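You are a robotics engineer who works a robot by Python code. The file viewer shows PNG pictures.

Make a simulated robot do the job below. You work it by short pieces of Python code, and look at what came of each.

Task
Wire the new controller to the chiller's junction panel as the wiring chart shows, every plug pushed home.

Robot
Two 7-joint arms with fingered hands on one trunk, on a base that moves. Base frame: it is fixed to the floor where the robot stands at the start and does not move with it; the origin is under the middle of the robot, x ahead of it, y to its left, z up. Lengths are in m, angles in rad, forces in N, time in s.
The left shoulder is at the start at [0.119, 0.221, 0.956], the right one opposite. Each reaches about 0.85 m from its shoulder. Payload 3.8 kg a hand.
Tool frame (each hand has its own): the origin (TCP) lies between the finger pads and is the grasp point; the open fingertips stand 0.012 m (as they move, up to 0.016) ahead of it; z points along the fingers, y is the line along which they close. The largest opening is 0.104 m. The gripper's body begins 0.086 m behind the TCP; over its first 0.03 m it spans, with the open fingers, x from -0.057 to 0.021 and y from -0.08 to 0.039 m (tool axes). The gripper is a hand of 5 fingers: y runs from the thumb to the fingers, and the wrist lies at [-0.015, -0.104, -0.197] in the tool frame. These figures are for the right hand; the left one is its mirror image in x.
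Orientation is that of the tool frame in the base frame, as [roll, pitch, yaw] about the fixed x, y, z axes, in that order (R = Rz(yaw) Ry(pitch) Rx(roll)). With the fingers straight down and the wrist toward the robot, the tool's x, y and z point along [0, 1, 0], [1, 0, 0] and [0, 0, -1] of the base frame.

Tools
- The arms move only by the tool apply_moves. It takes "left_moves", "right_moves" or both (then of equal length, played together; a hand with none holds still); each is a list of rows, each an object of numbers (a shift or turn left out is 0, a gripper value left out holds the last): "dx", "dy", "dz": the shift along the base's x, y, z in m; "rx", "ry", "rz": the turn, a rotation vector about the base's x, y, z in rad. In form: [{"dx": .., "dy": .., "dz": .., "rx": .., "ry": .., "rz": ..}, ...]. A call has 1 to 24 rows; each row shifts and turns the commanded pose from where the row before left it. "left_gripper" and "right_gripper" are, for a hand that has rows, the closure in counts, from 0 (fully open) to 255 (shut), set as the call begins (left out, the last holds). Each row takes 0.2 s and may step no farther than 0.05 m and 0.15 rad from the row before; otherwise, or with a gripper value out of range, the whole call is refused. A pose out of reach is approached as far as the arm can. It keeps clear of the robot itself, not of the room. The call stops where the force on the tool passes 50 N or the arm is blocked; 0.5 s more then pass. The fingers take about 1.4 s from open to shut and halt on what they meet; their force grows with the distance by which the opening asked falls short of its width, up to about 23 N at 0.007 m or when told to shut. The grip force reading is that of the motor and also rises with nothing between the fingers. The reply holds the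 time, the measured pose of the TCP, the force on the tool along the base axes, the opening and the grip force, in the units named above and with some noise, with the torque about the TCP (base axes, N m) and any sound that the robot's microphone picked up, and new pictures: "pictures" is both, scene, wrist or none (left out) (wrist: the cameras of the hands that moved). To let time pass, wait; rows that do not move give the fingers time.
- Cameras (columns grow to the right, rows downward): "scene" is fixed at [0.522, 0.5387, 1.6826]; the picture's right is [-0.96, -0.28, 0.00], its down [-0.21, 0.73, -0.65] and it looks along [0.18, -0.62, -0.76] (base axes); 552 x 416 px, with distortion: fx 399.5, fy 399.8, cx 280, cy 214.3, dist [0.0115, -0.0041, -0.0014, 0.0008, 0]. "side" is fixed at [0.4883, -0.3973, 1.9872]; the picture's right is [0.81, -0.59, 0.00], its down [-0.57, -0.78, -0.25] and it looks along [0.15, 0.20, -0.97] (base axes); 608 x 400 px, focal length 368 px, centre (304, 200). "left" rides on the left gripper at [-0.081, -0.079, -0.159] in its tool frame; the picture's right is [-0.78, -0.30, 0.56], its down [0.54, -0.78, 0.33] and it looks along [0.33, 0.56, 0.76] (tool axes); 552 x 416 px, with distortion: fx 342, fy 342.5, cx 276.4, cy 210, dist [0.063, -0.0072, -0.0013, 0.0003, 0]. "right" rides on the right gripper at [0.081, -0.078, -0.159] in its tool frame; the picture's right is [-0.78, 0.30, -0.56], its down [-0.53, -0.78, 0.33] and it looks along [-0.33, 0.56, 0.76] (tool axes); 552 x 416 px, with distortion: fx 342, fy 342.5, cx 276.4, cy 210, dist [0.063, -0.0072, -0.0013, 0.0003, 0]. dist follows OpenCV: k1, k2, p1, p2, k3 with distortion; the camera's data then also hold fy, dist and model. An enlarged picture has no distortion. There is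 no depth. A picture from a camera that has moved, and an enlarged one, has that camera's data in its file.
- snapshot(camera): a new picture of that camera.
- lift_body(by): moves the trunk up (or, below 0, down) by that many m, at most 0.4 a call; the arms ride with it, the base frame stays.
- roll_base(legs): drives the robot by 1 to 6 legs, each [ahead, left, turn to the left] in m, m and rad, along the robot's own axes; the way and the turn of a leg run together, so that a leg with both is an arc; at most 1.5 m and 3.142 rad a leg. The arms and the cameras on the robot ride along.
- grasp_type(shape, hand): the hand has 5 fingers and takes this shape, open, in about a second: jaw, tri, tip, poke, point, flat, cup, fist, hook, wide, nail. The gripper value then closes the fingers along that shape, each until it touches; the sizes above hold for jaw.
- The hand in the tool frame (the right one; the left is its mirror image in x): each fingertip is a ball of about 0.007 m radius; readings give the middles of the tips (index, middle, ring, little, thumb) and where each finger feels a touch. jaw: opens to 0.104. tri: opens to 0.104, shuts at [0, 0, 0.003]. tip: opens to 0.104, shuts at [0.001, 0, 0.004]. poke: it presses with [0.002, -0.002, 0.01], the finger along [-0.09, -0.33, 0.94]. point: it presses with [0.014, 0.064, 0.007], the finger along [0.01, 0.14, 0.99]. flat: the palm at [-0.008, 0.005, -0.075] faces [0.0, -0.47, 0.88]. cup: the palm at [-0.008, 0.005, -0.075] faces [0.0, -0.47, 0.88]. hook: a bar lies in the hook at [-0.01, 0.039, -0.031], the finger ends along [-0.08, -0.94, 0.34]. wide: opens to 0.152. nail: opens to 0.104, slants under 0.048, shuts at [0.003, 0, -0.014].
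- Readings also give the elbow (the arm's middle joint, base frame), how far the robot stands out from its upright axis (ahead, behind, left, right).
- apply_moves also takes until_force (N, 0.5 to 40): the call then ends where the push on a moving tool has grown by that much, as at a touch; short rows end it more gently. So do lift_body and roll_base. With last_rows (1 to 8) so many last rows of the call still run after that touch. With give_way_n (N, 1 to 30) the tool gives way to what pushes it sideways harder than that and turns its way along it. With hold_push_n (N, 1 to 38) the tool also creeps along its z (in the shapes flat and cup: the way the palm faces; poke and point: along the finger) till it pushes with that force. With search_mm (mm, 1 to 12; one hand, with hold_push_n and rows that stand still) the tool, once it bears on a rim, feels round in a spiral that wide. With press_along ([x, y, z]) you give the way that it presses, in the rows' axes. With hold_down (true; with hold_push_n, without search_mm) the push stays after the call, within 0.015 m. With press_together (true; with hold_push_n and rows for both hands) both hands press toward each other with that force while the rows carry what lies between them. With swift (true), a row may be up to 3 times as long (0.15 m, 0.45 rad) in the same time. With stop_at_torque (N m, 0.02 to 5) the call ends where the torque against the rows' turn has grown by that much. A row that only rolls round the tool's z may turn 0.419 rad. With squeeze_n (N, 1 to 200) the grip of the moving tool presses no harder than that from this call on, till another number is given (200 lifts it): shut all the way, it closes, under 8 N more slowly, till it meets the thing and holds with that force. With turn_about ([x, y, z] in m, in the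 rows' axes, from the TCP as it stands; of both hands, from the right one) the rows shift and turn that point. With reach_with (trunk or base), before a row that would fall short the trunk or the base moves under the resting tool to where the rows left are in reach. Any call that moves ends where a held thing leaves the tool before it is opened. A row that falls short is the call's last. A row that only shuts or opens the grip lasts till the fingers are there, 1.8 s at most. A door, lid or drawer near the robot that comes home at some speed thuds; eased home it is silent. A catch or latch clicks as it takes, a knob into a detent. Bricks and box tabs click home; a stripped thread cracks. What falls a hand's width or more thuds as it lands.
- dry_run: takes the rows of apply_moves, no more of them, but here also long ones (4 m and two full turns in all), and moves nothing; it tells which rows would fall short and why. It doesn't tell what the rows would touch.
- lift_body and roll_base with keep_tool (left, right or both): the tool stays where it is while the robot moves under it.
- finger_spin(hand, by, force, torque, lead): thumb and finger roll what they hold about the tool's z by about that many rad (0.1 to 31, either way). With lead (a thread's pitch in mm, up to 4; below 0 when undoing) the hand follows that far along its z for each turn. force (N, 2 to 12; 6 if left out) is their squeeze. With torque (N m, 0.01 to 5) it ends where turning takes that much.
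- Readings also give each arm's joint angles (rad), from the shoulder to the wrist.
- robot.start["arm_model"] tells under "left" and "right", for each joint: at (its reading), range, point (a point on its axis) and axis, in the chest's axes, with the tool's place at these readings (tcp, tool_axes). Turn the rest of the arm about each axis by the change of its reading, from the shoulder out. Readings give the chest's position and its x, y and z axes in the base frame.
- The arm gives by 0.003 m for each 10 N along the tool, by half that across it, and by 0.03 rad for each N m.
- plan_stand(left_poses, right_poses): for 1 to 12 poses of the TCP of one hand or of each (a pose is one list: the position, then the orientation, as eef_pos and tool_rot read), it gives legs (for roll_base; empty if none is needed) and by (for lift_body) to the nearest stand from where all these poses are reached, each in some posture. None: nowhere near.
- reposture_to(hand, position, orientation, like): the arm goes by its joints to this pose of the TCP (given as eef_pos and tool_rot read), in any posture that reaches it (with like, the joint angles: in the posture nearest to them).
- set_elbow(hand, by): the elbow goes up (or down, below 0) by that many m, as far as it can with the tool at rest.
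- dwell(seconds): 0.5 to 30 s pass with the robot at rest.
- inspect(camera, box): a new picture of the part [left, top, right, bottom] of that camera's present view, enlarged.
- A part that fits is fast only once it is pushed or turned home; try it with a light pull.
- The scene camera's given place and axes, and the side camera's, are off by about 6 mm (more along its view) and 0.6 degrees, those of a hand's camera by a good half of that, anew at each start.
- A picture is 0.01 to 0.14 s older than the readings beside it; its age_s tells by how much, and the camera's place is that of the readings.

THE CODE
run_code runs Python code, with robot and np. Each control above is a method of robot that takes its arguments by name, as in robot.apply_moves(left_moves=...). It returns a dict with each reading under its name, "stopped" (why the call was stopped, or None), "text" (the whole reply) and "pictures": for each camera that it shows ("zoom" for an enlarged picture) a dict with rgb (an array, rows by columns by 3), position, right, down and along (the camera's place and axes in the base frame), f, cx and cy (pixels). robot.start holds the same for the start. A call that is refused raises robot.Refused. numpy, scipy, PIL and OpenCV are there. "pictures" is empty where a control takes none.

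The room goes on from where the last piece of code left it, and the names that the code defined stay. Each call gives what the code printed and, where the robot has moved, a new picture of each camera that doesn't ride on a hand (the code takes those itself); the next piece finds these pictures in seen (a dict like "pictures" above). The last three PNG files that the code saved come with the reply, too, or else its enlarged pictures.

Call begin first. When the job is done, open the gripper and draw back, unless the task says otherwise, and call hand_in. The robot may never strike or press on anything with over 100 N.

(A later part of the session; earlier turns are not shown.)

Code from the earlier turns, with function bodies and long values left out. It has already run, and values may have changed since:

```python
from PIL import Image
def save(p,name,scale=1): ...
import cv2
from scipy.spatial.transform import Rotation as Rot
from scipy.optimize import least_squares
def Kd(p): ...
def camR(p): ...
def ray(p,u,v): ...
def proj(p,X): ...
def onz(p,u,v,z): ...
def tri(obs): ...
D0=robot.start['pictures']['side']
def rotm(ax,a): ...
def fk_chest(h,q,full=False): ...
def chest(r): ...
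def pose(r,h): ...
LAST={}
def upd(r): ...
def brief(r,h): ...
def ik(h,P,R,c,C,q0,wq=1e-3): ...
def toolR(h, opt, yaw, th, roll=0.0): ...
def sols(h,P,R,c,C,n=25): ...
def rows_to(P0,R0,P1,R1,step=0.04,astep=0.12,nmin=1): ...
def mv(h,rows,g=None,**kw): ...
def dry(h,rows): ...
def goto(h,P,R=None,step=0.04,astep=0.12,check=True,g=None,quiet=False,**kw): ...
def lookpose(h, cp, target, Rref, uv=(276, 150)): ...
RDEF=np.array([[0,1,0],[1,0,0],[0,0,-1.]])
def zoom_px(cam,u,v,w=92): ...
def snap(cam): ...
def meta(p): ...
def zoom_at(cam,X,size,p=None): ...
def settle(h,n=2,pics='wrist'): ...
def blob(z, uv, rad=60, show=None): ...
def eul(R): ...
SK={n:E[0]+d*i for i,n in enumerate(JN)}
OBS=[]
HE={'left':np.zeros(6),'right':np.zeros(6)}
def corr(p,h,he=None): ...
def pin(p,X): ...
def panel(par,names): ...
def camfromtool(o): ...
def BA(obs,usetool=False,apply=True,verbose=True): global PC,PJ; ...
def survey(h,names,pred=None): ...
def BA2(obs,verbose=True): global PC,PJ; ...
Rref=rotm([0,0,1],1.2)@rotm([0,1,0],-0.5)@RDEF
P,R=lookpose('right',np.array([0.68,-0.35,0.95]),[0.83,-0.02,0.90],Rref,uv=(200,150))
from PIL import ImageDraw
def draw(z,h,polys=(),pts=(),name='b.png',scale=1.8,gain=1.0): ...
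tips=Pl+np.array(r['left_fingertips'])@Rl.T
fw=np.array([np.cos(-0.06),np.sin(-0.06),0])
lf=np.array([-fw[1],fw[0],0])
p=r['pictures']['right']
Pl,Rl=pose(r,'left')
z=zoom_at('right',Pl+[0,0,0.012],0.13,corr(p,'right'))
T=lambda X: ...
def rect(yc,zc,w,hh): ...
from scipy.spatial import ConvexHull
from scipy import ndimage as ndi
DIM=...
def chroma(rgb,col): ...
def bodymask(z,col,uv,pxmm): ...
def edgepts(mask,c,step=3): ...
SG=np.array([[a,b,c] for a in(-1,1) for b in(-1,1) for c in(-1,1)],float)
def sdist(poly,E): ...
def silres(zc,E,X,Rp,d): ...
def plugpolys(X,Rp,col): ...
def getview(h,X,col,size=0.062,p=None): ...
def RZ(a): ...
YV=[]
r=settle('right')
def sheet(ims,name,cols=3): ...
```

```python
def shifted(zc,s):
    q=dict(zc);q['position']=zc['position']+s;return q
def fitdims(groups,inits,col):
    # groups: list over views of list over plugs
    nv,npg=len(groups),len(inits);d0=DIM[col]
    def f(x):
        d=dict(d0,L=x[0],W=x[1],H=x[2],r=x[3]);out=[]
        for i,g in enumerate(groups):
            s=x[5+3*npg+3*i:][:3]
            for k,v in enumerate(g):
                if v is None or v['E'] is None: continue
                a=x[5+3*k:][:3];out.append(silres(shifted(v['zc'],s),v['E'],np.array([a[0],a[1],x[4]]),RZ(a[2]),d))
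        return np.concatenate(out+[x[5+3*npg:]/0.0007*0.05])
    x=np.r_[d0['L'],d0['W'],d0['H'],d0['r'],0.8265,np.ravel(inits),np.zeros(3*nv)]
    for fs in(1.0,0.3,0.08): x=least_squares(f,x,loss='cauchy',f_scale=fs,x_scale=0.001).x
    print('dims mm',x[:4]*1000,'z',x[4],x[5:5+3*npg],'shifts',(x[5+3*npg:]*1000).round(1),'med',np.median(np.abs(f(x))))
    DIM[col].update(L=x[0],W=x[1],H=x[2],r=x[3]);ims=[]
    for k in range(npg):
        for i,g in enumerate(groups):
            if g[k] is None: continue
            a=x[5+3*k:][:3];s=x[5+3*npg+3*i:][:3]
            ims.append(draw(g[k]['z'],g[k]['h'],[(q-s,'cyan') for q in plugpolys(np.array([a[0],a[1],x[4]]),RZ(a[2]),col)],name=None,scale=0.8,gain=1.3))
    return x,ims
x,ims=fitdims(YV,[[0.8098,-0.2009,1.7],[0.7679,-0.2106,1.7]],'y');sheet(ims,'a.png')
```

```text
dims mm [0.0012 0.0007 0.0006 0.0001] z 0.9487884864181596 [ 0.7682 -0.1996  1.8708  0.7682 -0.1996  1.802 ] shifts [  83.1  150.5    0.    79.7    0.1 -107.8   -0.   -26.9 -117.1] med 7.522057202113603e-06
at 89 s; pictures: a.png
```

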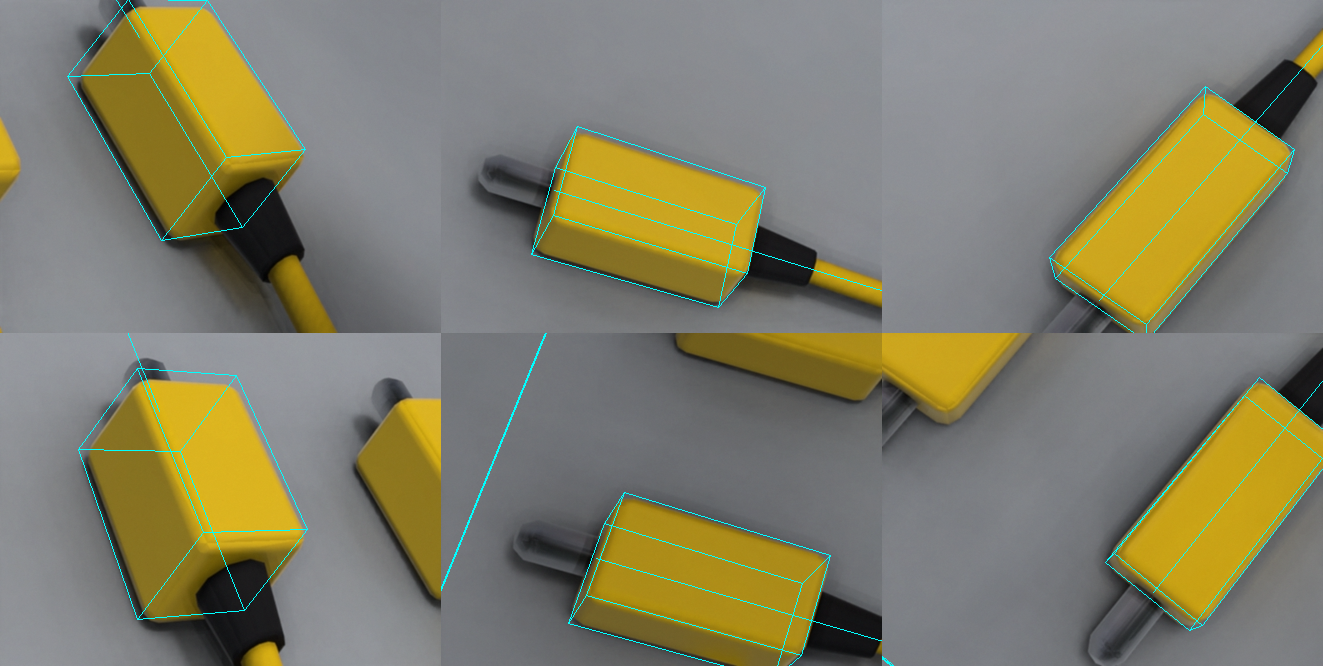

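```python
DIM['y'].update(L=0.028,W=0.017,H=0.014,r=0.0015)
def rob(e,fs): return np.sign(e)*fs*np.sqrt(np.log1p((e/fs)**2))
def fitdims(groups,inits,col):
    nv,npg=len(groups),len(inits);d0=DIM[col]
    def f(x,fs):
        d=dict(d0,L=x[0],W=x[1],H=x[2],r=x[3]);out=[]
        for i,g in enumerate(groups):
            s=x[5+3*npg+3*i:][:3]
            for k,v in enumerate(g):
                if v is None or v['E'] is None: continue
                a=x[5+3*k:][:3];out.append(rob(silres(shifted(v['zc'],s),v['E'],np.array([a[0],a[1],x[4]]),RZ(a[2]),d),fs))
        return np.concatenate(out+[x[5+3*npg:]/0.0007*0.4])
    x=np.r_[d0['L'],d0['W'],d0['H'],d0['r'],0.8265,np.ravel(inits),np.zeros(3*nv)]
    xs=np.r_[[0.001]*5,[0.001,0.001,0.05]*npg,[0.001]*(3*nv)]
    for fs in(1.0,0.3,0.08): x=least_squares(f,x,x_scale=xs,args=(fs,)).x
    print('dims mm',x[:4]*1000,'z',x[4],x[5:5+3*npg],'shifts',(x[5+3*npg:]*1000).round(1),'med',np.median(np.abs(f(x,1))))
    DIM[col].update(L=x[0],W=x[1],H=x[2],r=x[3]);ims=[]
    for k in range(npg):
        for i,g in enumerate(groups):
            if g[k] is None: continue
            a=x[5+3*k:][:3];s=x[5+3*npg+3*i:][:3]
            ims.append(draw(g[k]['z'],g[k]['h'],[(q-s,'cyan') for q in plugpolys(np.array([a[0],a[1],x[4]]),RZ(a[2]),col)],name=None,scale=0.8,gain=1.3))
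    return x,ims
x,ims=fitdims(YV,[[0.8098,-0.2009,1.8],[0.7679,-0.2106,1.8]],'y');sheet(ims,'a.png')
```

```text
dims mm [27.5756 14.6468 14.0434  1.721 ] z 0.8266660037331969 [ 0.8099 -0.2012  1.8672  0.7681 -0.2111  1.8038] shifts [-0.6  0.1 -0.1  0.6 -0.   0.1 -0.  -0.1 -0.1] med 0.05763790481315425
at 89 s; pictures: a.png
```

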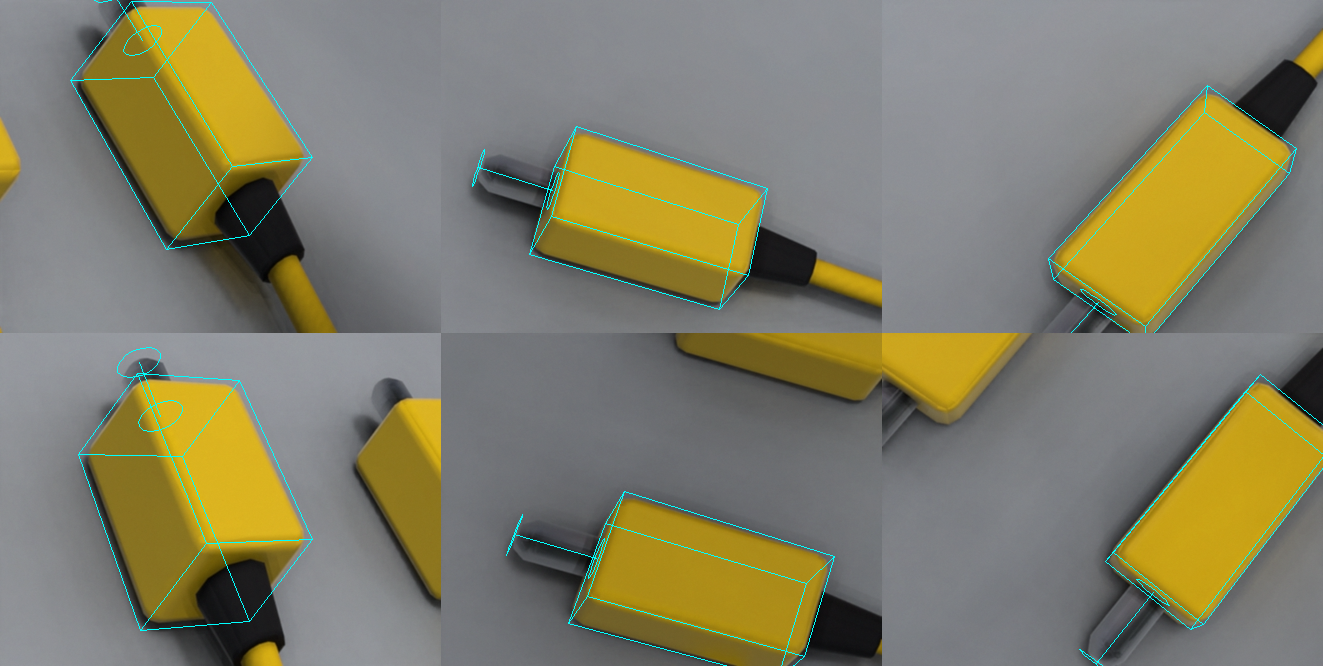

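```python
def views2(h,poses,Xs,col):
    G=[]
    for P,R in poses:
        r=goto(h,P,R,quiet=True);r=settle(h);p=r['pictures'][h];G.append([getview(h,X,col,size=0.07,p=p) for X in Xs])
    out=[tri([(v[k]['zc'],*v[k]['cen']) for v in G]) for k in range(len(Xs))];print(out);return G,[o[0] for o in out]
Xs=[onz(D0,*uv,0.8266)-[0.008,0.006,0] for uv in[(323,257),(334,265)]];print(Xs)
BV,Xb=views2('right',[([0.62,-0.43,0.89],RZ(-0.9)@RDEF),([0.60,-0.43,0.88],RDEF),([0.64,-0.44,0.88],RZ(0.7)@rotm([0,1,0],-0.35)@RDEF)],Xs,'b')
x,ims=fitdims(BV,[[X[0],X[1],-2.75] for X in Xb],'b');sheet(ims,'a.png')
Xs=[onz(D0,*uv,0.8266)-[0.008,0.006,0] for uv in[(406,291),(414,279)]];print(Xs)
RV,Xr=views2('right',[([0.76,-0.63,0.88],RZ(0.4)@rotm([0,1,0],-0.45)@RDEF),([0.76,-0.64,0.88],RDEF),([0.74,-0.62,0.89],RZ(-0.9)@RDEF)],Xs,'r')
x,ims=fitdims(RV,[[X[0],X[1],1.8] for X in Xr],'r');sheet(ims,'b.png')
```

```text
[array([ 0.5942, -0.3482,  0.8266]), array([ 0.6071, -0.3882,  0.8266])]
[(array([ 0.6031, -0.3366,  0.8232]), [0.0025060322358922333, 0.0017923201335485665, 0.0020003122381259224]), (array([ 0.6119, -0.3776,  0.8303]), [0.0002884820478446779, 0.0002180375534277014, 0.0004903702879675099])]
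dims mm [27.3913 14.8051  5.2698  1.9722] z 0.8314160220375095 [ 0.5989 -0.3378 -2.849   0.612  -0.3776 -2.8376] shifts [ 0.2 -0.2  0.  -0.  -0.2  0.3 -0.1  0.4 -0.3] med 0.06200457582516869
[array([ 0.7376, -0.5808,  0.8266]), array([ 0.7807, -0.5678,  0.8266])]
[(array([ 0.7422, -0.5698,  0.825 ]), [0.0002274785084456202, 0.0010239963821923575, 0.0009652037777749701]), (array([ 0.7835, -0.5573,  0.8243]), [0.00014571379982319217, 0.0009623307428862194, 0.0010181734569757758])]
dims mm [28.1045 14.6186 14.1513  1.8932] z 0.8248894821651769 [ 0.7424 -0.5697  1.8708  0.7833 -0.5574  1.8644] shifts [-0.2  0.2  0.4 -0.5  0.7 -0.4  0.6 -0.9  0.1] med 0.05232057151757996
at 103 s; pictures: scene, side, a.png, b.png
```

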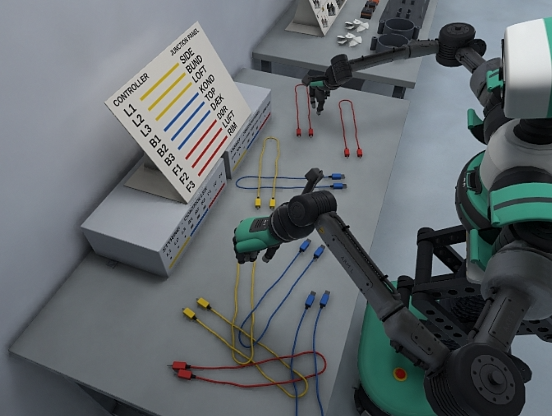

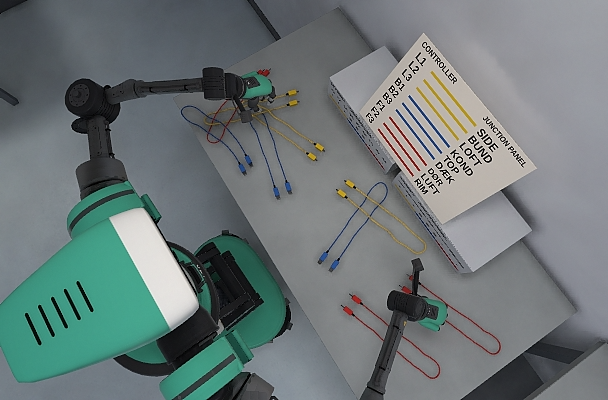

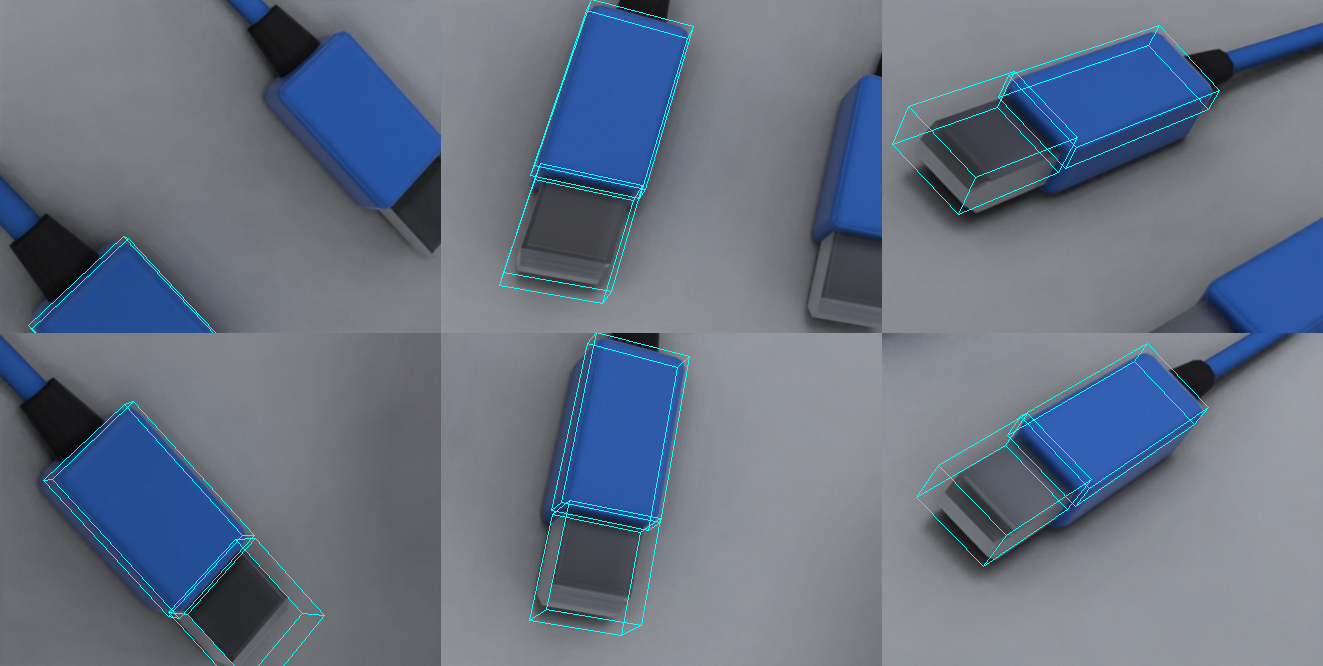

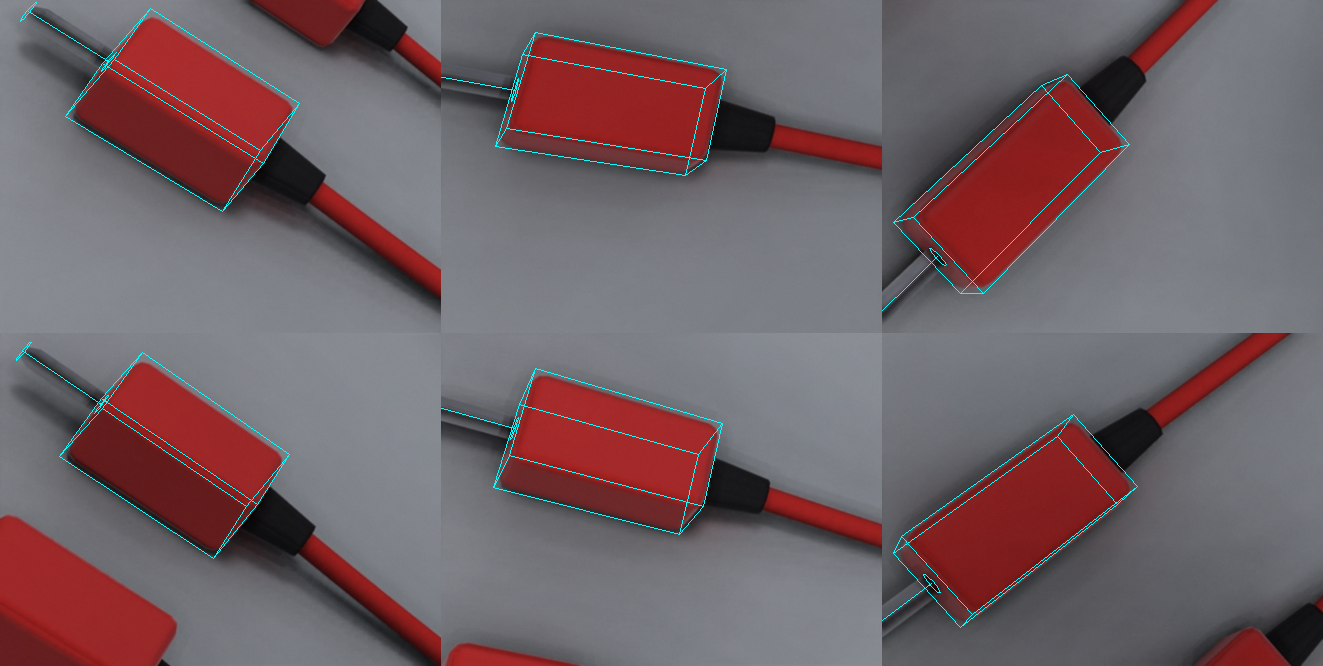

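```python
a=np.asarray(BV[2][1]['z']['rgb']);print([a[y,x].tolist() for x,y in[(290,95),(310,170),(250,200),(420,300),(300,205),(170,130)]])
a=np.asarray(BV[0][1]['z']['rgb']);print([a[y,x].tolist() for x,y in[(190,210),(90,240),(100,255),(420,100)]])
def chroma(rgb,col):
    a=cv2.GaussianBlur(np.asarray(rgb).astype('float32'),(0,0),0.9);R,G,B=a[...,0],a[...,1],a[...,2];v=a.max(2)+10
    if col=='y': c=(np.minimum(R,G*1.15)-B)/v
    elif col=='r': c=(R-1.05*G)/v
    else: c=(B-1.1*R)/v
    return c
CTH={'y':0.25,'r':0.22,'b':0.2}
def bodymask(z,col,uv,pxmm):
    c=chroma(z['rgb'],col);m=c>CTH[col]
    k=max(3,int(round(5.5*pxmm))|1);mo=cv2.morphologyEx(m.astype('uint8'),cv2.MORPH_OPEN,cv2.getStructuringElement(cv2.MORPH_ELLIPSE,(k,k)))
    n,lab,st,ce=cv2.connectedComponentsWithStats(mo)
    if n<2: return None
    i=1+int(np.argmin(np.linalg.norm(ce[1:]-uv,axis=1)));k2=max(3,int(3*pxmm)|1)
    keep=cv2.dilate((lab==i).astype('uint8'),cv2.getStructuringElement(cv2.MORPH_ELLIPSE,(k2,k2)))>0
    return m&keep,np.clip(c,-0.05,2*CTH[col])*100,ce[i]
def redo(v,X,col):
    uv,dep=pin(v['zc'],X);b=bodymask(v['z'],col,uv[0],v['zc']['f']/dep[0]/1000);v['E']=edgepts(b[0],b[1]);v['cen']=b[2]
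for G,Xs,col,yaw in[(BV,[[0.5989,-0.3378,0.826],[0.612,-0.3776,0.826]],'b',-2.84),(RV,Xr,'r',1.87),(YV,[[0.8099,-0.2012,0.826],[0.7681,-0.2111,0.826]],'y',1.84)]:
    for g in G:
        for v,X in zip(g,Xs): redo(v,np.array(X),col)
    DIM[col].update(L=0.028,W=0.0146,H=0.014,r=0.0015)
    x,ims=fitdims(G,[[X[0],X[1],yaw] for X in Xs],col)
    if col=='b': sheet(ims,'a.png');xb=x
```

```text
[[41, 75, 139], [56, 68, 99], [27, 48, 91], [113, 116, 122], [59, 62, 67], [25, 38, 67]]
[[28, 59, 116], [38, 43, 58], [45, 47, 50], [87, 89, 94]]
dims mm [25.6664 14.9686 10.6712  0.1561] z 0.8278945512591354 [ 0.5997 -0.3378 -2.8445  0.6128 -0.3776 -2.8396] shifts [ 0.5 -0.4  0.3 -0.5 -0.5  0.7 -0.1  0.9 -0.9] med 0.036738987638086265
dims mm [28.6398 15.0159 14.7738  2.2891] z 0.8247335857935264 [ 0.7425 -0.5698  1.8669  0.7833 -0.5574  1.864 ] shifts [-0.1  0.2  0.3 -0.5  0.7 -0.4  0.7 -0.9  0.1] med 0.05732881771155966
dims mm [27.8748 14.8993 14.4773  1.963 ] z 0.826662704576013 [ 0.8099 -0.2012  1.8689  0.7681 -0.2111  1.8035] shifts [-0.6  0.1  0.   0.6 -0.   0.2 -0.  -0.1 -0.1] med 0.05384790547730197
at 103 s; pictures: a.png
```

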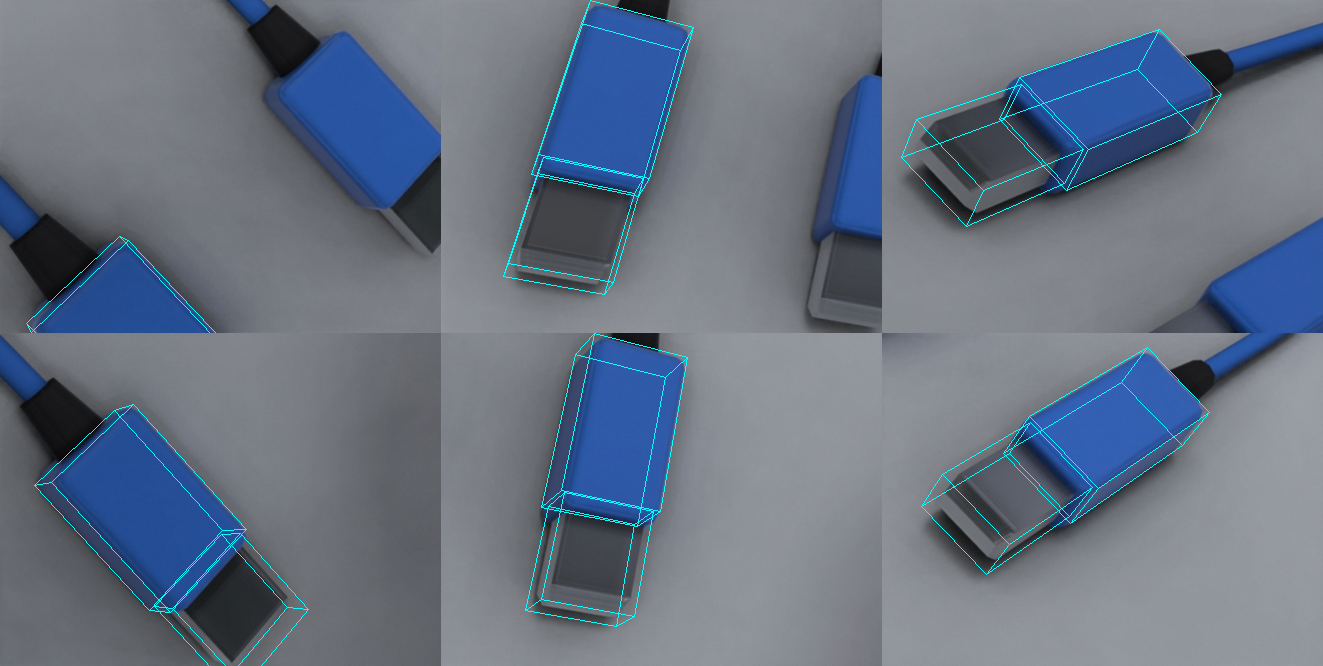

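```python
for col in 'yrb': DIM[col].update(L=0.028,W=0.0149,H=0.0144,r=0.002)
DIM['b'].update(Lp=0.014,wp=0.013,hp=0.008);DIM['y'].update(Lp=0.0095);DIM['r'].update(Lp=0.0135)
def hullmask(zc,E,X3,grow):
    uv,dep=pin(zc,X3);poly=uv[ConvexHull(uv).vertices];return sdist(poly,E)<grow*zc['f']/dep.mean()
def validpts(v,X,Rp,col,extra=()):
    d=DIM[col];E=v['E'];zc=v['zc'];L=d['L']/2;T=lambda A:X+np.array(A)@Rp.T;cam=Rp.T@(zc['position']-X);bad=np.zeros(len(E),bool)
    w,hh=(d['wp']/2,d['hp']/2) if col=='b' else (d['rp'],d['rp'])
    if cam[0]>L-0.02: bad|=hullmask(zc,E,T([[xx,a*w,b*hh] for xx in(L,L+d['Lp']) for a in(-1,1) for b in(-1,1)]),0.0006)
    if cam[0]<-L+0.02: bad|=hullmask(zc,E,T([[xx,a*rr,b*rr] for xx,rr in((-L,0.004),(-L-0.01,0.003),(-L-0.025,0.003)) for a in(-1,1) for b in(-1,1)]),0.0006)
    for X3,g in extra: bad|=hullmask(zc,E,X3,g)
    return E[~bad]
def fitplug(vs,X0,R0,col,sp=(0.01,0.01,0.01),sr=(0.3,0.3,0.3),extra=(),shift=0.0006,sched=(2.0,0.6,0.2,0.08),Xp=None,Rp0=None):
    # priors sp (m), sr (rad) in the plug's own axes; first view is the reference, the others may shift
    vs=[v for v in vs if v['E'] is not None and len(v['E'])>10];d=DIM[col];n=len(vs);X0=np.array(X0,float)
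    x=np.zeros(6+3*(n-1))
    def get(x): return X0+R0@x[:3],R0@Rot.from_rotvec(x[3:6]).as_matrix()
    def sh(x,i): return np.zeros(3) if i==0 else x[3+3*i:6+3*i]
    if Xp is not None: x[:3]=R0.T@(Xp-X0)
    if Rp0 is not None: x[3:6]=Rot.from_matrix(R0.T@Rp0).as_rotvec()
    def f(x,fs,Es,raw=False):
        X,Rp=get(x);out=[silres(shifted(v['zc'],sh(x,i)),E,X,Rp,d) for i,(v,E) in enumerate(zip(vs,Es))]
        if raw: return out
        return np.concatenate([rob(o,fs) for o in out]+[0.35*x[:3]/np.array(sp),0.35*x[3:6]/np.array(sr),0.35*x[6:]/shift])
    for fs in sched:
        X,Rp=get(x);Es=[validpts(dict(v,zc=shifted(v['zc'],sh(x,i))),X,Rp,col,extra[i] if len(extra)>i else ()) for i,v in enumerate(vs)]
        s=least_squares(f,x,x_scale=np.r_[[0.001]*3,[0.05]*3,[0.001]*(3*n-3)],args=(fs,Es),max_nfev=40);x=s.x
    X,Rp=get(x);res=f(x,0,Es,True)
    for i,v in enumerate(vs): v['sh']=sh(x,i);v['used']=Es[i];v['res']=res[i]
    sd=0.35*np.sqrt(np.diag(np.linalg.inv(s.jac.T@s.jac)))
    return dict(X=X,R=Rp,vs=vs,x=x,sd=sd,cost=s.cost,inl=[(int((np.abs(e)<0.2).sum()),len(e)) for e in res],col=col)
def showfit(F,scale=1.0,more=(),gain=1.4):
    ims=[]
    for v in F['vs']:
        base=v['z'];zc=shifted(v['zc'],v['sh']);q=dict(zc);q['rgb']=base['rgb']
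        im=draw(q,None,[(a,'cyan') for a in plugpolys(F['X'],F['R'],F['col'])]+list(more),name=None,scale=scale,gain=gain);d=ImageDraw.Draw(im)
        for e,r_ in zip((v['used']+0.5)*scale-0.5,v['res']): d.point(tuple(e),fill='lime' if abs(r_)<0.2 else 'magenta')
        ims.append(im)
    return ims
def ypr(R): return Rot.from_matrix(R).as_euler('ZYX')
F=fitplug([g[1] for g in BV],[0.612,-0.3776,0.826],RZ(-2.84),'b');print(F['X'],ypr(F['R']),F['inl'],F['sd'][:6]);sheet(showfit(F,1.1),'a.png')
for g in RV:
    F=fitplug([g[0]],[0.7425,-0.5698,0.826],RZ(1.87),'r');print(F['X'],ypr(F['R']),F['inl'],F['sd'][:6])
for g in YV:
    F=fitplug([g[1]],[0.7681,-0.2111,0.826],RZ(1.8),'y');print(F['X'],ypr(F['R']),F['inl'],F['sd'][:6])
```

```text
[ 0.6118 -0.3774  0.827 ] [-2.8435 -0.0155 -0.0078] [(162, 172), (164, 177), (115, 137)] [0.0001 0.0001 0.0005 0.0076 0.0129 0.0034]
[ 0.7413 -0.5703  0.826 ] [1.8631 0.0056 0.0545] [(164, 166)] [0.0001 0.0005 0.0005 0.1608 0.034  0.0321]
[ 0.7425 -0.5703  0.8273] [ 1.8763 -0.0512  0.0018] [(211, 224)] [0.0002 0.0003 0.0012 0.0152 0.0303 0.0075]
[ 0.742  -0.5685  0.8263] [ 1.8563 -0.0678 -0.0016] [(178, 190)] [0.0003 0.0002 0.0012 0.0129 0.0508 0.0073]
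[ 0.7678 -0.2128  0.8281] [ 1.7715  0.0434 -0.0074] [(228, 228)] [0.0004 0.0004 0.0004 0.0164 0.0108 0.0096]
[ 0.7676 -0.211   0.8262] [ 1.8234 -0.0582  0.0129] [(201, 212)] [0.0002 0.0004 0.0013 0.018  0.0384 0.0136]
[ 0.7681 -0.2109  0.8265] [ 1.7996 -0.0864 -0.0072] [(176, 187)] [0.0004 0.0001 0.0023 0.0152 0.0681 0.0048]
at 103 s; pictures: a.png
```

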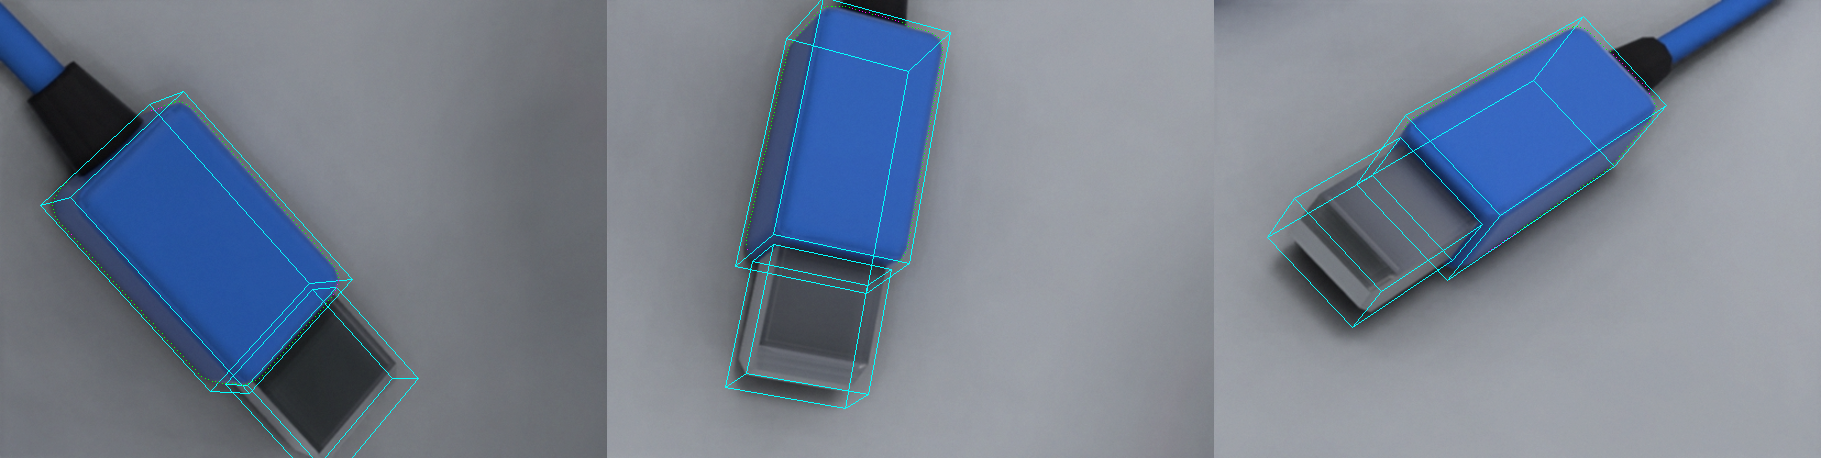

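```python
PY=-0.061;FW=np.array([np.cos(PY),np.sin(PY),0]);LF=np.array([-FW[1],FW[0],0]);UP=np.array([0,0,1.]);RP=np.stack([FW,LF,UP],1)
import collections
sz=collections.defaultdict(list)
for o in OBS:
    if o['view'] not in(0,1,10,12,13):continue
    zc=corr(o['cam'],o['h']);pts_=[]
    for u,v in o['cnt'][::3]:
        a,w=ray(zc,u,v);X=a+w*((SK[o['n']]-a)@FW)/(w@FW);pts_.append([(X-SK[o['n']])@LF,(X-SK[o['n']])@UP])
    pts_=np.array(pts_);sz[o['n']].append((pts_.max(0)-pts_.min(0))*1000)
for n in sz: print(n,np.median(sz[n],0).round(2),end='; ')
print()
def plen(pts,f=lambda u,v:(u,v)):
    X=np.array([onz(D0,*f(u,v),0.822) for u,v in pts]);return round(float(np.linalg.norm(np.diff(X,axis=0),axis=1).sum()),3)
g=lambda u,v:(133.4+u/3.75,50+v/3.75)
print('R1',plen([(352,315),(385,342),(410,362),(430,377),(438,376),(439,366),(420,350),(390,326),(361,303)]),'R2',plen([(410,295),(492,352),(499,352),(500,345),(419,283)]),'Y3',plen([(355,187),(424,240),(426,250),(418,254),(346,197)]),'BC',plen([(327,252),(372,189),(381,182),(387,190),(338,258)]))
print('R3',plen([(455,103),(380,162),(320,225),(292,285),(278,325),(290,347),(318,343),(345,290),(385,225),(430,160),(478,107)],g),
'Y1',plen([(572,168),(500,187),(410,212),(300,235),(270,255),(275,277),(340,273),(450,245),(510,225),(575,208)],g),
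'Y2',plen([(675,349),(590,292),(520,245),(500,220),(440,192),(412,192),(403,212),(450,247),(500,283),(570,325),(647,385)],g),
'BB',plen([(573,487),(535,385),(520,320),(495,250),(470,224),(442,222),(430,245),(460,310),(490,400),(528,505)],g),
'BA',plen([(420,388),(380,325),(335,278),(280,250),(220,212),(190,215),(180,235),(200,262),(250,290),(330,340),(375,385),(395,420)],g))
for a,b in[('L1','SIDE'),('L2','BUND'),('L3','LOFT'),('B1','KOND'),('B2','TOP'),('B3','DAEK'),('F1','DOR'),('F2','LUFT'),('F3','RIM')]: print(a,b,SK[a],SK[b],round(np.linalg.norm(SK[a]-SK[b]),3))
z=zoom_px('side',222,118,102);save(z,'a.png',1.6)
```

```text
LOFT [6.53 6.36]; SIDE [6.5  6.49]; BUND [6.45 6.49]; DAEK [13.06  9.06]; TOP [13.08  9.05]; KOND [13.07  9.08]; LUFT [4.47 4.34]; RIM [4.54 4.36]; DOR [4.43 4.2 ]; L2 [6.52 6.51]; L3 [6.62 6.42]; B1 [13.07  9.09]; B2 [13.08  9.1 ]; B3 [13.09  9.1 ]; F1 [4.53 4.23]; F2 [4.48 4.37]; F3 [4.45 4.25]; 
R1 0.616 R2 0.613 Y3 0.627 BC 0.606
R3 0.612 Y1 0.603 Y2 0.606 BB 0.598 BA 0.597
L1 SIDE [0.9428 0.0735 0.8697] [ 0.9175 -0.3417  0.8697] 0.416
L2 BUND [0.9406 0.0375 0.8697] [ 0.9153 -0.3777  0.8697] 0.416
L3 LOFT [0.9384 0.0014 0.8697] [ 0.9197 -0.3056  0.8697] 0.308
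B1 KOND [ 0.9362 -0.0346  0.8697] [ 0.9087 -0.4857  0.8697] 0.452
B2 TOP [ 0.9339 -0.0707  0.8697] [ 0.9109 -0.4497  0.8697] 0.38
B3 DAEK [ 0.9317 -0.1067  0.8697] [ 0.9131 -0.4137  0.8697] 0.308
F1 DOR [ 0.9295 -0.1428  0.8697] [ 0.9022 -0.5938  0.8697] 0.452
F2 LUFT [ 0.9273 -0.1789  0.8697] [ 0.9065 -0.5218  0.8697] 0.344
F3 RIM [ 0.9251 -0.2149  0.8697] [ 0.9044 -0.5578  0.8697] 0.344
at 103 s; pictures: a.png
```

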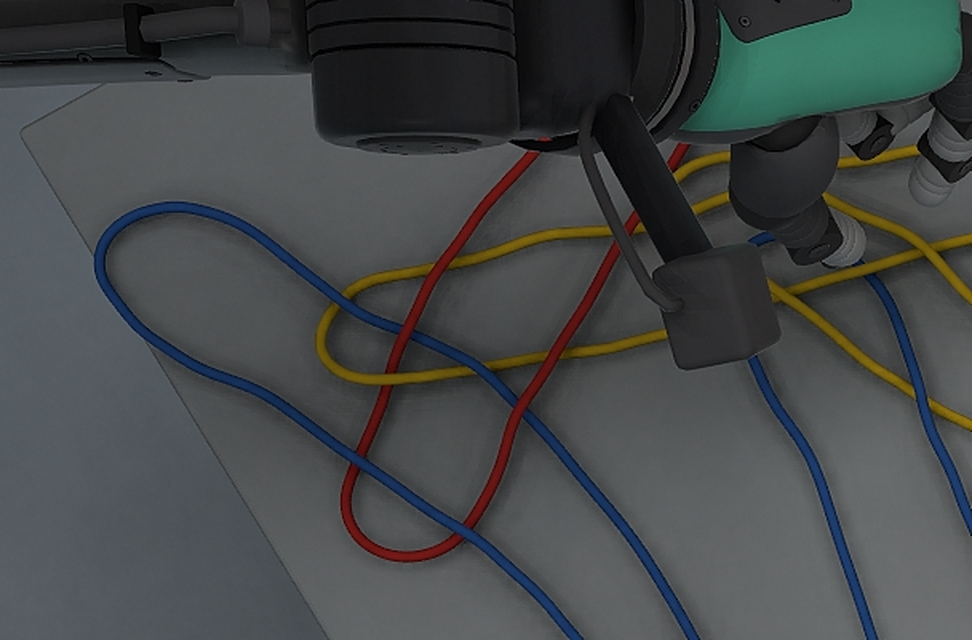

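```python
ZP=0.8262;TH=0.35;PINCH=np.array([0,-0.0005,0.0035])
def locate(h,X,yaw,col,show='a.png',size=0.07):
    r=settle(h);p=r['pictures'][h];X=np.array([X[0],X[1],ZP]);v=getview(h,X,col,size=size,p=p)
    X1=onz(v['zc'],*v['cen'],ZP)
    if np.linalg.norm(X1-X)>0.006: v=getview(h,X1,col,size=size,p=p);X1=onz(v['zc'],*v['cen'],ZP)
    Fs=[fitplug([v],X1,RZ(yaw+dy),col,sp=(0.01,0.01,0.0005),sr=(0.015,0.015,0.5)) for dy in(-0.3,0.3,0)]
    F=min(Fs,key=lambda F:F['cost']/max(1,F['inl'][0][1]));F=fitplug([v],F['X'],RZ(ypr(F['R'])[0]),col,sp=(0.01,0.01,0.0005),sr=(0.015,0.015,0.5),sched=(0.3,0.08)) if abs(F['X'][2]-ZP)<0.002 else F
    print('plug',F['X'],'ypr',ypr(F['R']),F['inl'])
    if show: showfit(F,1.0)[0].save(show)
    return F
def grasp_pose(h,X,yaw,back=0.002,up=0.002,th=TH):
    R=toolR(h,'A',yaw,th);f=np.array([np.cos(yaw),np.sin(yaw),0]);return np.array(X)-back*f+[0,0,up]-R@PINCH,R
h='right';r=mv(h,[{}],g=192)
P,R=grasp_pose(h,[0.8099,-0.2012,ZP],1.869)
r=goto(h,[0.76,-0.45,0.92],RDEF,quiet=True)
r=goto(h,P+[0,0,0.04]-0.025*np.array([np.cos(1.869),np.sin(1.869),0]),R)
F=locate(h,[0.8099,-0.2012],1.869,'y');print(LAST['right_fingertips'],LAST['right_finger_gap'])
```

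```text
t=107.3 right pos=[0.8201, -0.2277, 0.8689] rot=[-3.141, -0.355, 1.871] F=[-0.2, -0.1, -0.4] gap=0.0243 ff=0.1 stop=None 
   err 0.003 0.0055 q [1.592, 0.545, -1.623, 1.314, 1.44, -0.702, 0.625] elbow [0.4946, -0.5445, 1.0991]
plug [ 0.8092 -0.2013  0.8269] ypr [1.8684 0.0065 0.0139] [(177, 190)]
[[0.0, 0.0205, 0.0039], [-0.008, -0.0047, -0.0469], [-0.0254, -0.0068, -0.0551], [-0.0365, -0.008, -0.0623], [-0.0004, -0.0203, 0.0024]] 0.0243
at 108 s; pictures: scene, side, a.png
```

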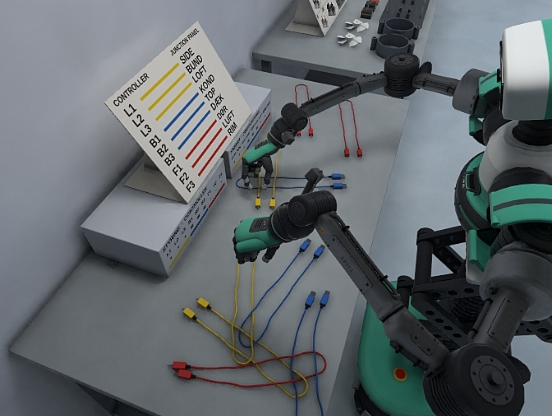

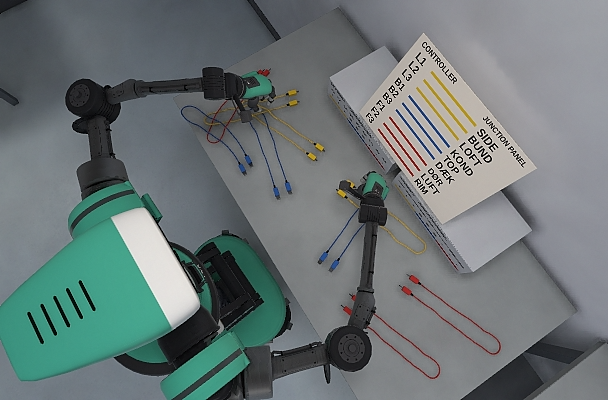

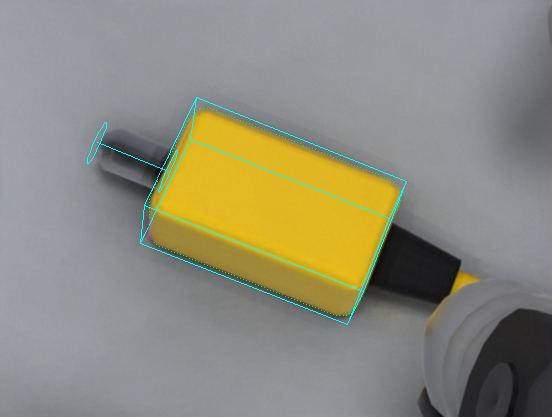

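```python
def fine(h,P,R,tol=0.0006,n=3,**kw):
    for i in range(n):
        P0,R0=pose(LAST,h)
        if np.linalg.norm(P-P0)<tol and Rot.from_matrix(R@R0.T).magnitude()<0.006: break
        r=mv(h,rows_to(P0,R0,P,R,0.01,0.06)+[{}],**kw)
        if r['stopped']: brief(r,h);break
    return pose(LAST,h)[0]-P
def tipsW(h,r=None):
    r=r or LAST;P,R=pose(r,h);return P+np.array(r[h+'_fingertips'])@R.T
P,R=grasp_pose(h,[F['X'][0],F['X'][1],ZP],ypr(F['R'])[0])
r=goto(h,P+[0,0,0.016],R,step=0.015,quiet=True);print(fine(h,P+[0,0,0.016],R))
r=goto(h,P,R,step=0.004,until_force=4);print(fine(h,P,R,until_force=4))
r=settle(h);brief(r,h);print(tipsW(h)[[0,4]]);print([l for l in r['text'].split('\n') if 'touch' in l])
z=zoom_at(h,F['X'],0.075,corr(r['pictures'][h],h));draw(z,h,[(a,'cyan') for a in plugpolys(F['X'],F['R'],'y')],[(tipsW(h)[[0,4]],'red')],name='a.png',scale=1.5,gain=1.4)
```

```text
[-0.0013  0.0009  0.    ]
t=112.0 right pos=[0.8096, -0.204, 0.8335] rot=[3.132, -0.353, 1.868] F=[0.1, -0.3, 0.8] gap=0.0246 ff=0.0 stop=None ['right_touch: [-, -, -, -, [-0.0061, -0.0221, 0.0116]]']
   err 0.0023 0.0102 q [1.536, 0.499, -1.649, 1.316, 1.319, -0.642, 0.737] elbow [0.496, -0.5299, 1.0846]
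t=113.8 right pos=[0.8098, -0.2036, 0.8323] rot=[-3.141, -0.352, 1.872] F=[1.6, 0.2, 3.9] gap=0.0266 ff=0.0 stop=stopped in row 2 (right hand): the held thing left the tool; the commanded pose is now the measured one ['right_touch: [[-0.0061, 0.0218, 0.0103], -, -, -, [-0.0054, -0.0242, 0.0117]]', 'stopped in row 2 (right hand): the held thing left the tool; the commanded pose is now the measured one']
[-0.0008  0.0007  0.0008]
t=114.7 right pos=[0.8096, -0.204, 0.8327] rot=[-3.139, -0.352, 1.871] F=[-0.1, -0.3, 4.5] gap=0.0254 ff=0.1 stop=None ['right_touch: [-, -, -, -, [-0.0059, -0.025, 0.0118]]']
[[ 0.8298 -0.1964  0.8281]
 [ 0.7872 -0.2102  0.8298]]
['right_touch: [-, -, -, -, [-0.0059, -0.025, 0.0118]]']
at 115 s; pictures: scene, side, a.png
```

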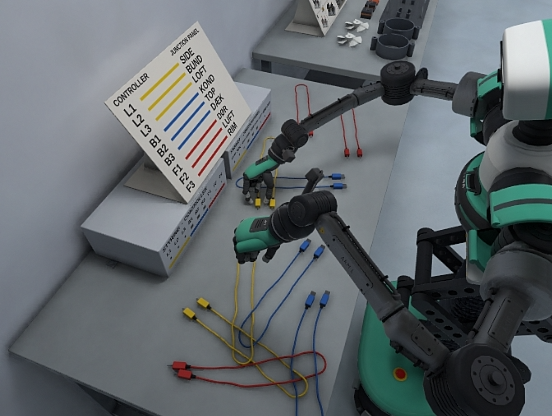

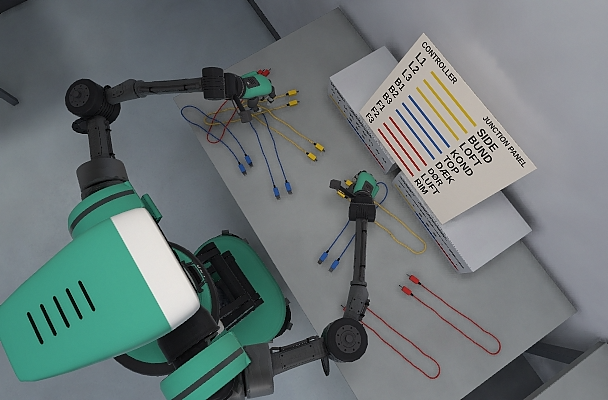

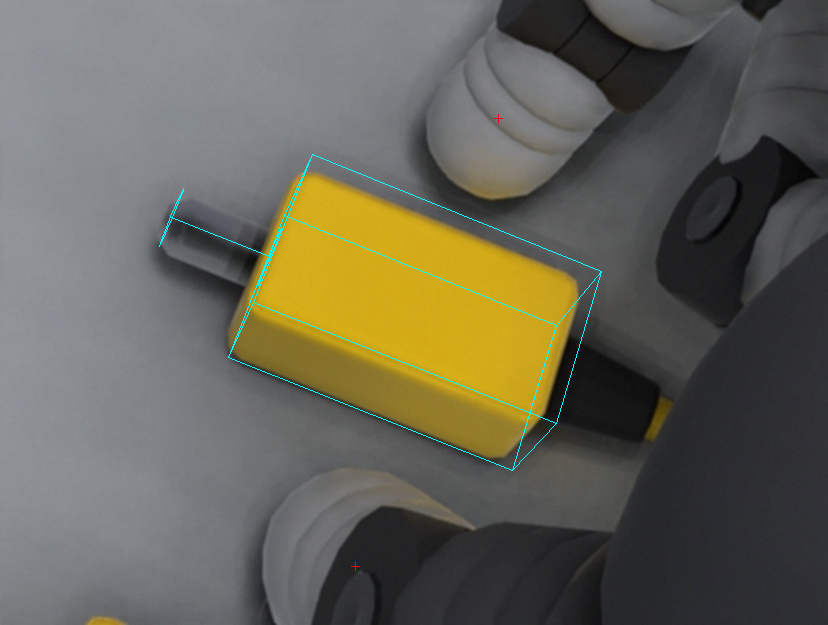

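```python
r=mv(h,[dict(dz=0.0017),{},{}]);brief(r,h)
r=mv(h,[{}],g=255);brief(r,h);r=settle(h);brief(r,h);print(r['right_fingertips'])
def finger_extra(h,r=None):
    r=r or LAST;P,R=pose(r,h);t=np.array(r[h+'_fingertips']);out=[]
    for c0,dj,rad in[(t[0],np.array([0,0.008,-0.013]),0.0075),(t[4],np.array([0,-0.011,-0.02]),0.0088)]:
        A=np.array([c0+dj*s+e*0.0002 for s in(0,1.3) for e in np.r_[np.eye(3),-np.eye(3)]]);out.append((P+A@R.T,rad+0.0008))
    return out
INH={}
def inhand(h,col,X=None,Rp=None,r=None,p=None,**kw):
    r=r or settle(h);p=p or r['pictures'][h];P,R=pose(r,h)
    if X is None: X=P+R@INH[h][0];Rp=R@INH[h][1]
    v=getview(h,X+0.004*Rp[:,0],col,size=0.062,p=p)
    F=fitplug([v],X,Rp,col,**{**dict(sp=(0.004,0.001,0.002),sr=(0.1,0.15,0.1),extra=[finger_extra(h,r)[1:]]),**kw})
    INH[h]=(R.T@(F['X']-P),R.T@F['R']);print('inhand',F['X'],'ypr',ypr(F['R']),'tool',INH[h][0],F['inl'],F['sd'][:6]);return F
F1=inhand(h,'y',F['X'],F['R'],r=r)
r=mv(h,[dict(dz=0.005)]*4+[dict(dz=0.01)]*3+[{}]);brief(r,h)
F2=inhand(h,'y');sheet(showfit(F1,1.2)+showfit(F2,1.2),'a.png');print(LAST['right_fingertips'])
```

```text
t=115.7 right pos=[0.8099, -0.2028, 0.8326] rot=[-3.14, -0.349, 1.873] F=[0.1, -0.2, 0.3] gap=0.0256 ff=0.1 stop=None ['right_touch: [[-0.0049, 0.0227, 0.0118], -, -, -, [-0.0061, -0.022, 0.0111]]']
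t=117.1 right pos=[0.8094, -0.203, 0.8325] rot=[-3.141, -0.35, 1.875] F=[0.1, -0.4, 2.4] gap=0.0078 ff=15.7 stop=None ['right_touch: [[-0.0002, 0.0063, 0.0033], -, -, -, [-0.001, -0.0091, 0.0047]]']
t=117.9 right pos=[0.8102, -0.2035, 0.8315] rot=[3.141, -0.349, 1.874] F=[-0.3, 0.0, 2.1] gap=0.0079 ff=23.0 stop=None ['right_touch: [[-0.0004, 0.0066, 0.0037], -, -, -, [0.0005, -0.0095, 0.0034]]']
[[0.001, 0.0101, 0.0041], [-0.0081, -0.0026, -0.0584], [-0.0255, -0.0039, -0.0645], [-0.0367, -0.0059, -0.0698], [0.0005, -0.0132, 0.0024]]
inhand [ 0.8066 -0.2011  0.8252] ypr [ 1.9755 -0.0424  0.0414] tool [ 0.001  -0.0027  0.0071] [(127, 150)] [0.0001 0.0003 0.0008 0.0267 0.0316 0.0154]
t=120.0 right pos=[0.8098, -0.2034, 0.8815] rot=[3.141, -0.35, 1.874] F=[0.7, 0.3, 0.2] gap=0.0093 ff=10.3 stop=None ['right_touch: [[0.0004, 0.0064, 0.0039], -, -, -, [0.0011, -0.0089, 0.0037]]']
inhand [ 0.8072 -0.1989  0.877 ] ypr [ 1.8765 -0.0157 -0.0079] tool [ 0.003  -0.0012  0.0058] [(142, 154)] [0.0002 0.0005 0.001  0.0252 0.0324 0.0157]
[[0.001, 0.0101, 0.0041], [-0.0079, -0.0023, -0.0586], [-0.0245, -0.0039, -0.0655], [-0.0371, -0.0058, -0.071], [0.0014, -0.014, 0.0027]]
at 121 s; pictures: scene, side, a.png
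```

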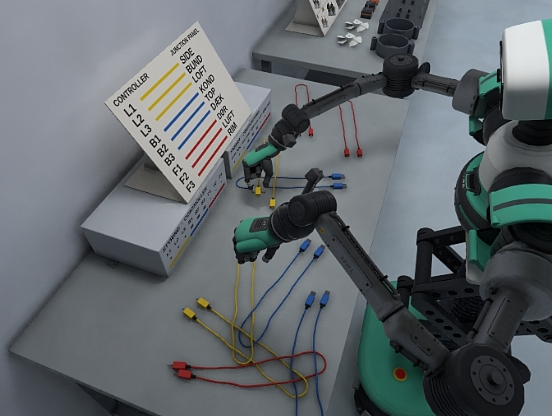

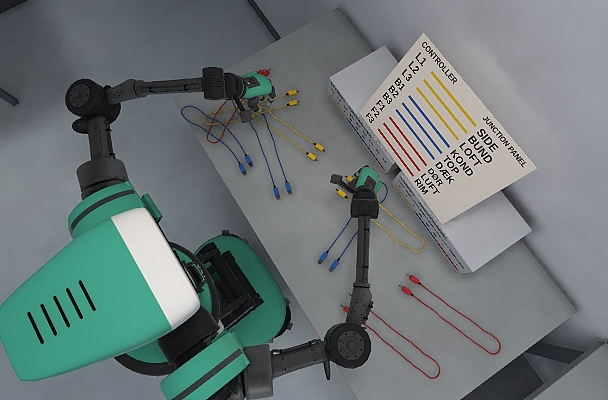

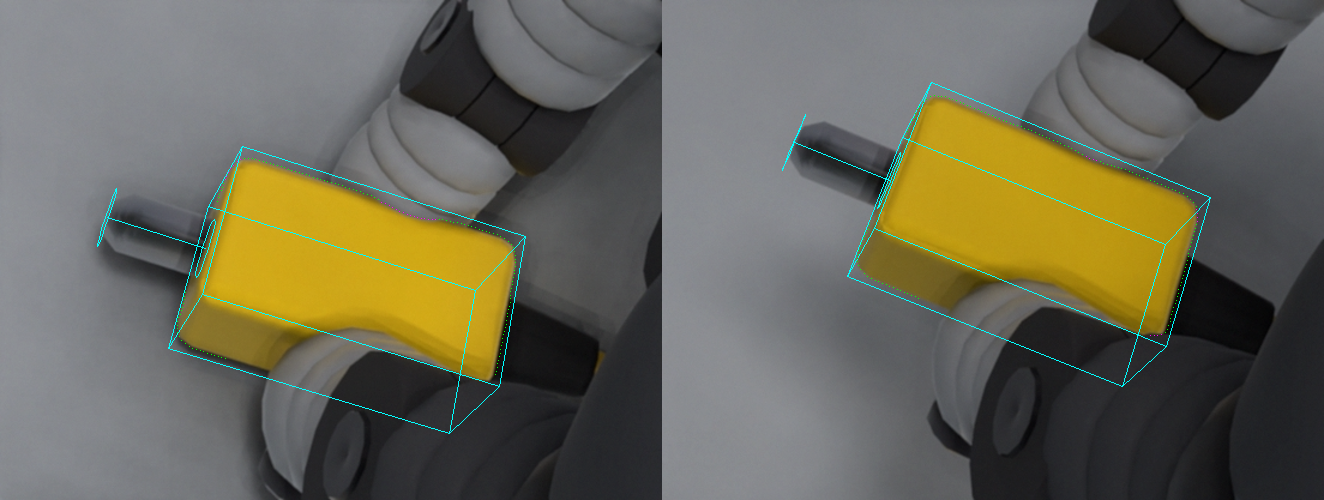

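```python
def tool_for_plug(h,Xplug,Rplug):
    R=Rplug@INH[h][1].T;return np.array(Xplug)-R@INH[h][0],R
def plug_at(col,name,gap):
    # body centre with the pin's tip `gap` in front of the face
    return SK[name]-FW*(gap+DIM[col]['Lp']+DIM[col]['L']/2)
P,R=tool_for_plug(h,plug_at('y','BUND',0.07)+[0,0,0.04],RP)
P0,R0=pose(LAST,h);r=goto(h,P0+[0,0,0.035],R0,step=0.02,quiet=True)
r=goto(h,P,R,step=0.02,astep=0.09)
F2=inhand(h,'y');showfit(F2,1.2)[0].save('a.png');brief(LAST,h)
```

```text
t=126.7 right pos=[0.8169, -0.3692, 0.9166] rot=[-3.135, -0.334, -0.068] F=[1.2, -0.6, -0.5] gap=0.0095 ff=10.1 stop=None ['right_touch: [[0.0008, 0.0062, 0.0042], -, -, -, [0.0, -0.009, 0.0034]]']
   err 0.0044 0.0047 q [1.693, 0.368, -1.628, 1.251, 0.941, -1.848, 2.569] elbow [0.5151, -0.4961, 1.1255]
inhand [ 0.8215 -0.3682  0.9114] ypr [-0.0618  0.0016  0.0024] tool [ 0.0024 -0.0011  0.0063] [(122, 156)] [0.0001 0.0004 0.001  0.0259 0.0271 0.0139]
t=127.5 right pos=[0.8171, -0.369, 0.9166] rot=[-3.136, -0.334, -0.067] F=[-0.3, 0.7, -0.5] gap=0.0095 ff=10.3 stop=None ['right_touch: [[0.001, 0.0066, 0.0036], -, -, -, [0.0002, -0.0085, 0.0028]]']
at 128 s; pictures: scene, side, a.png
```

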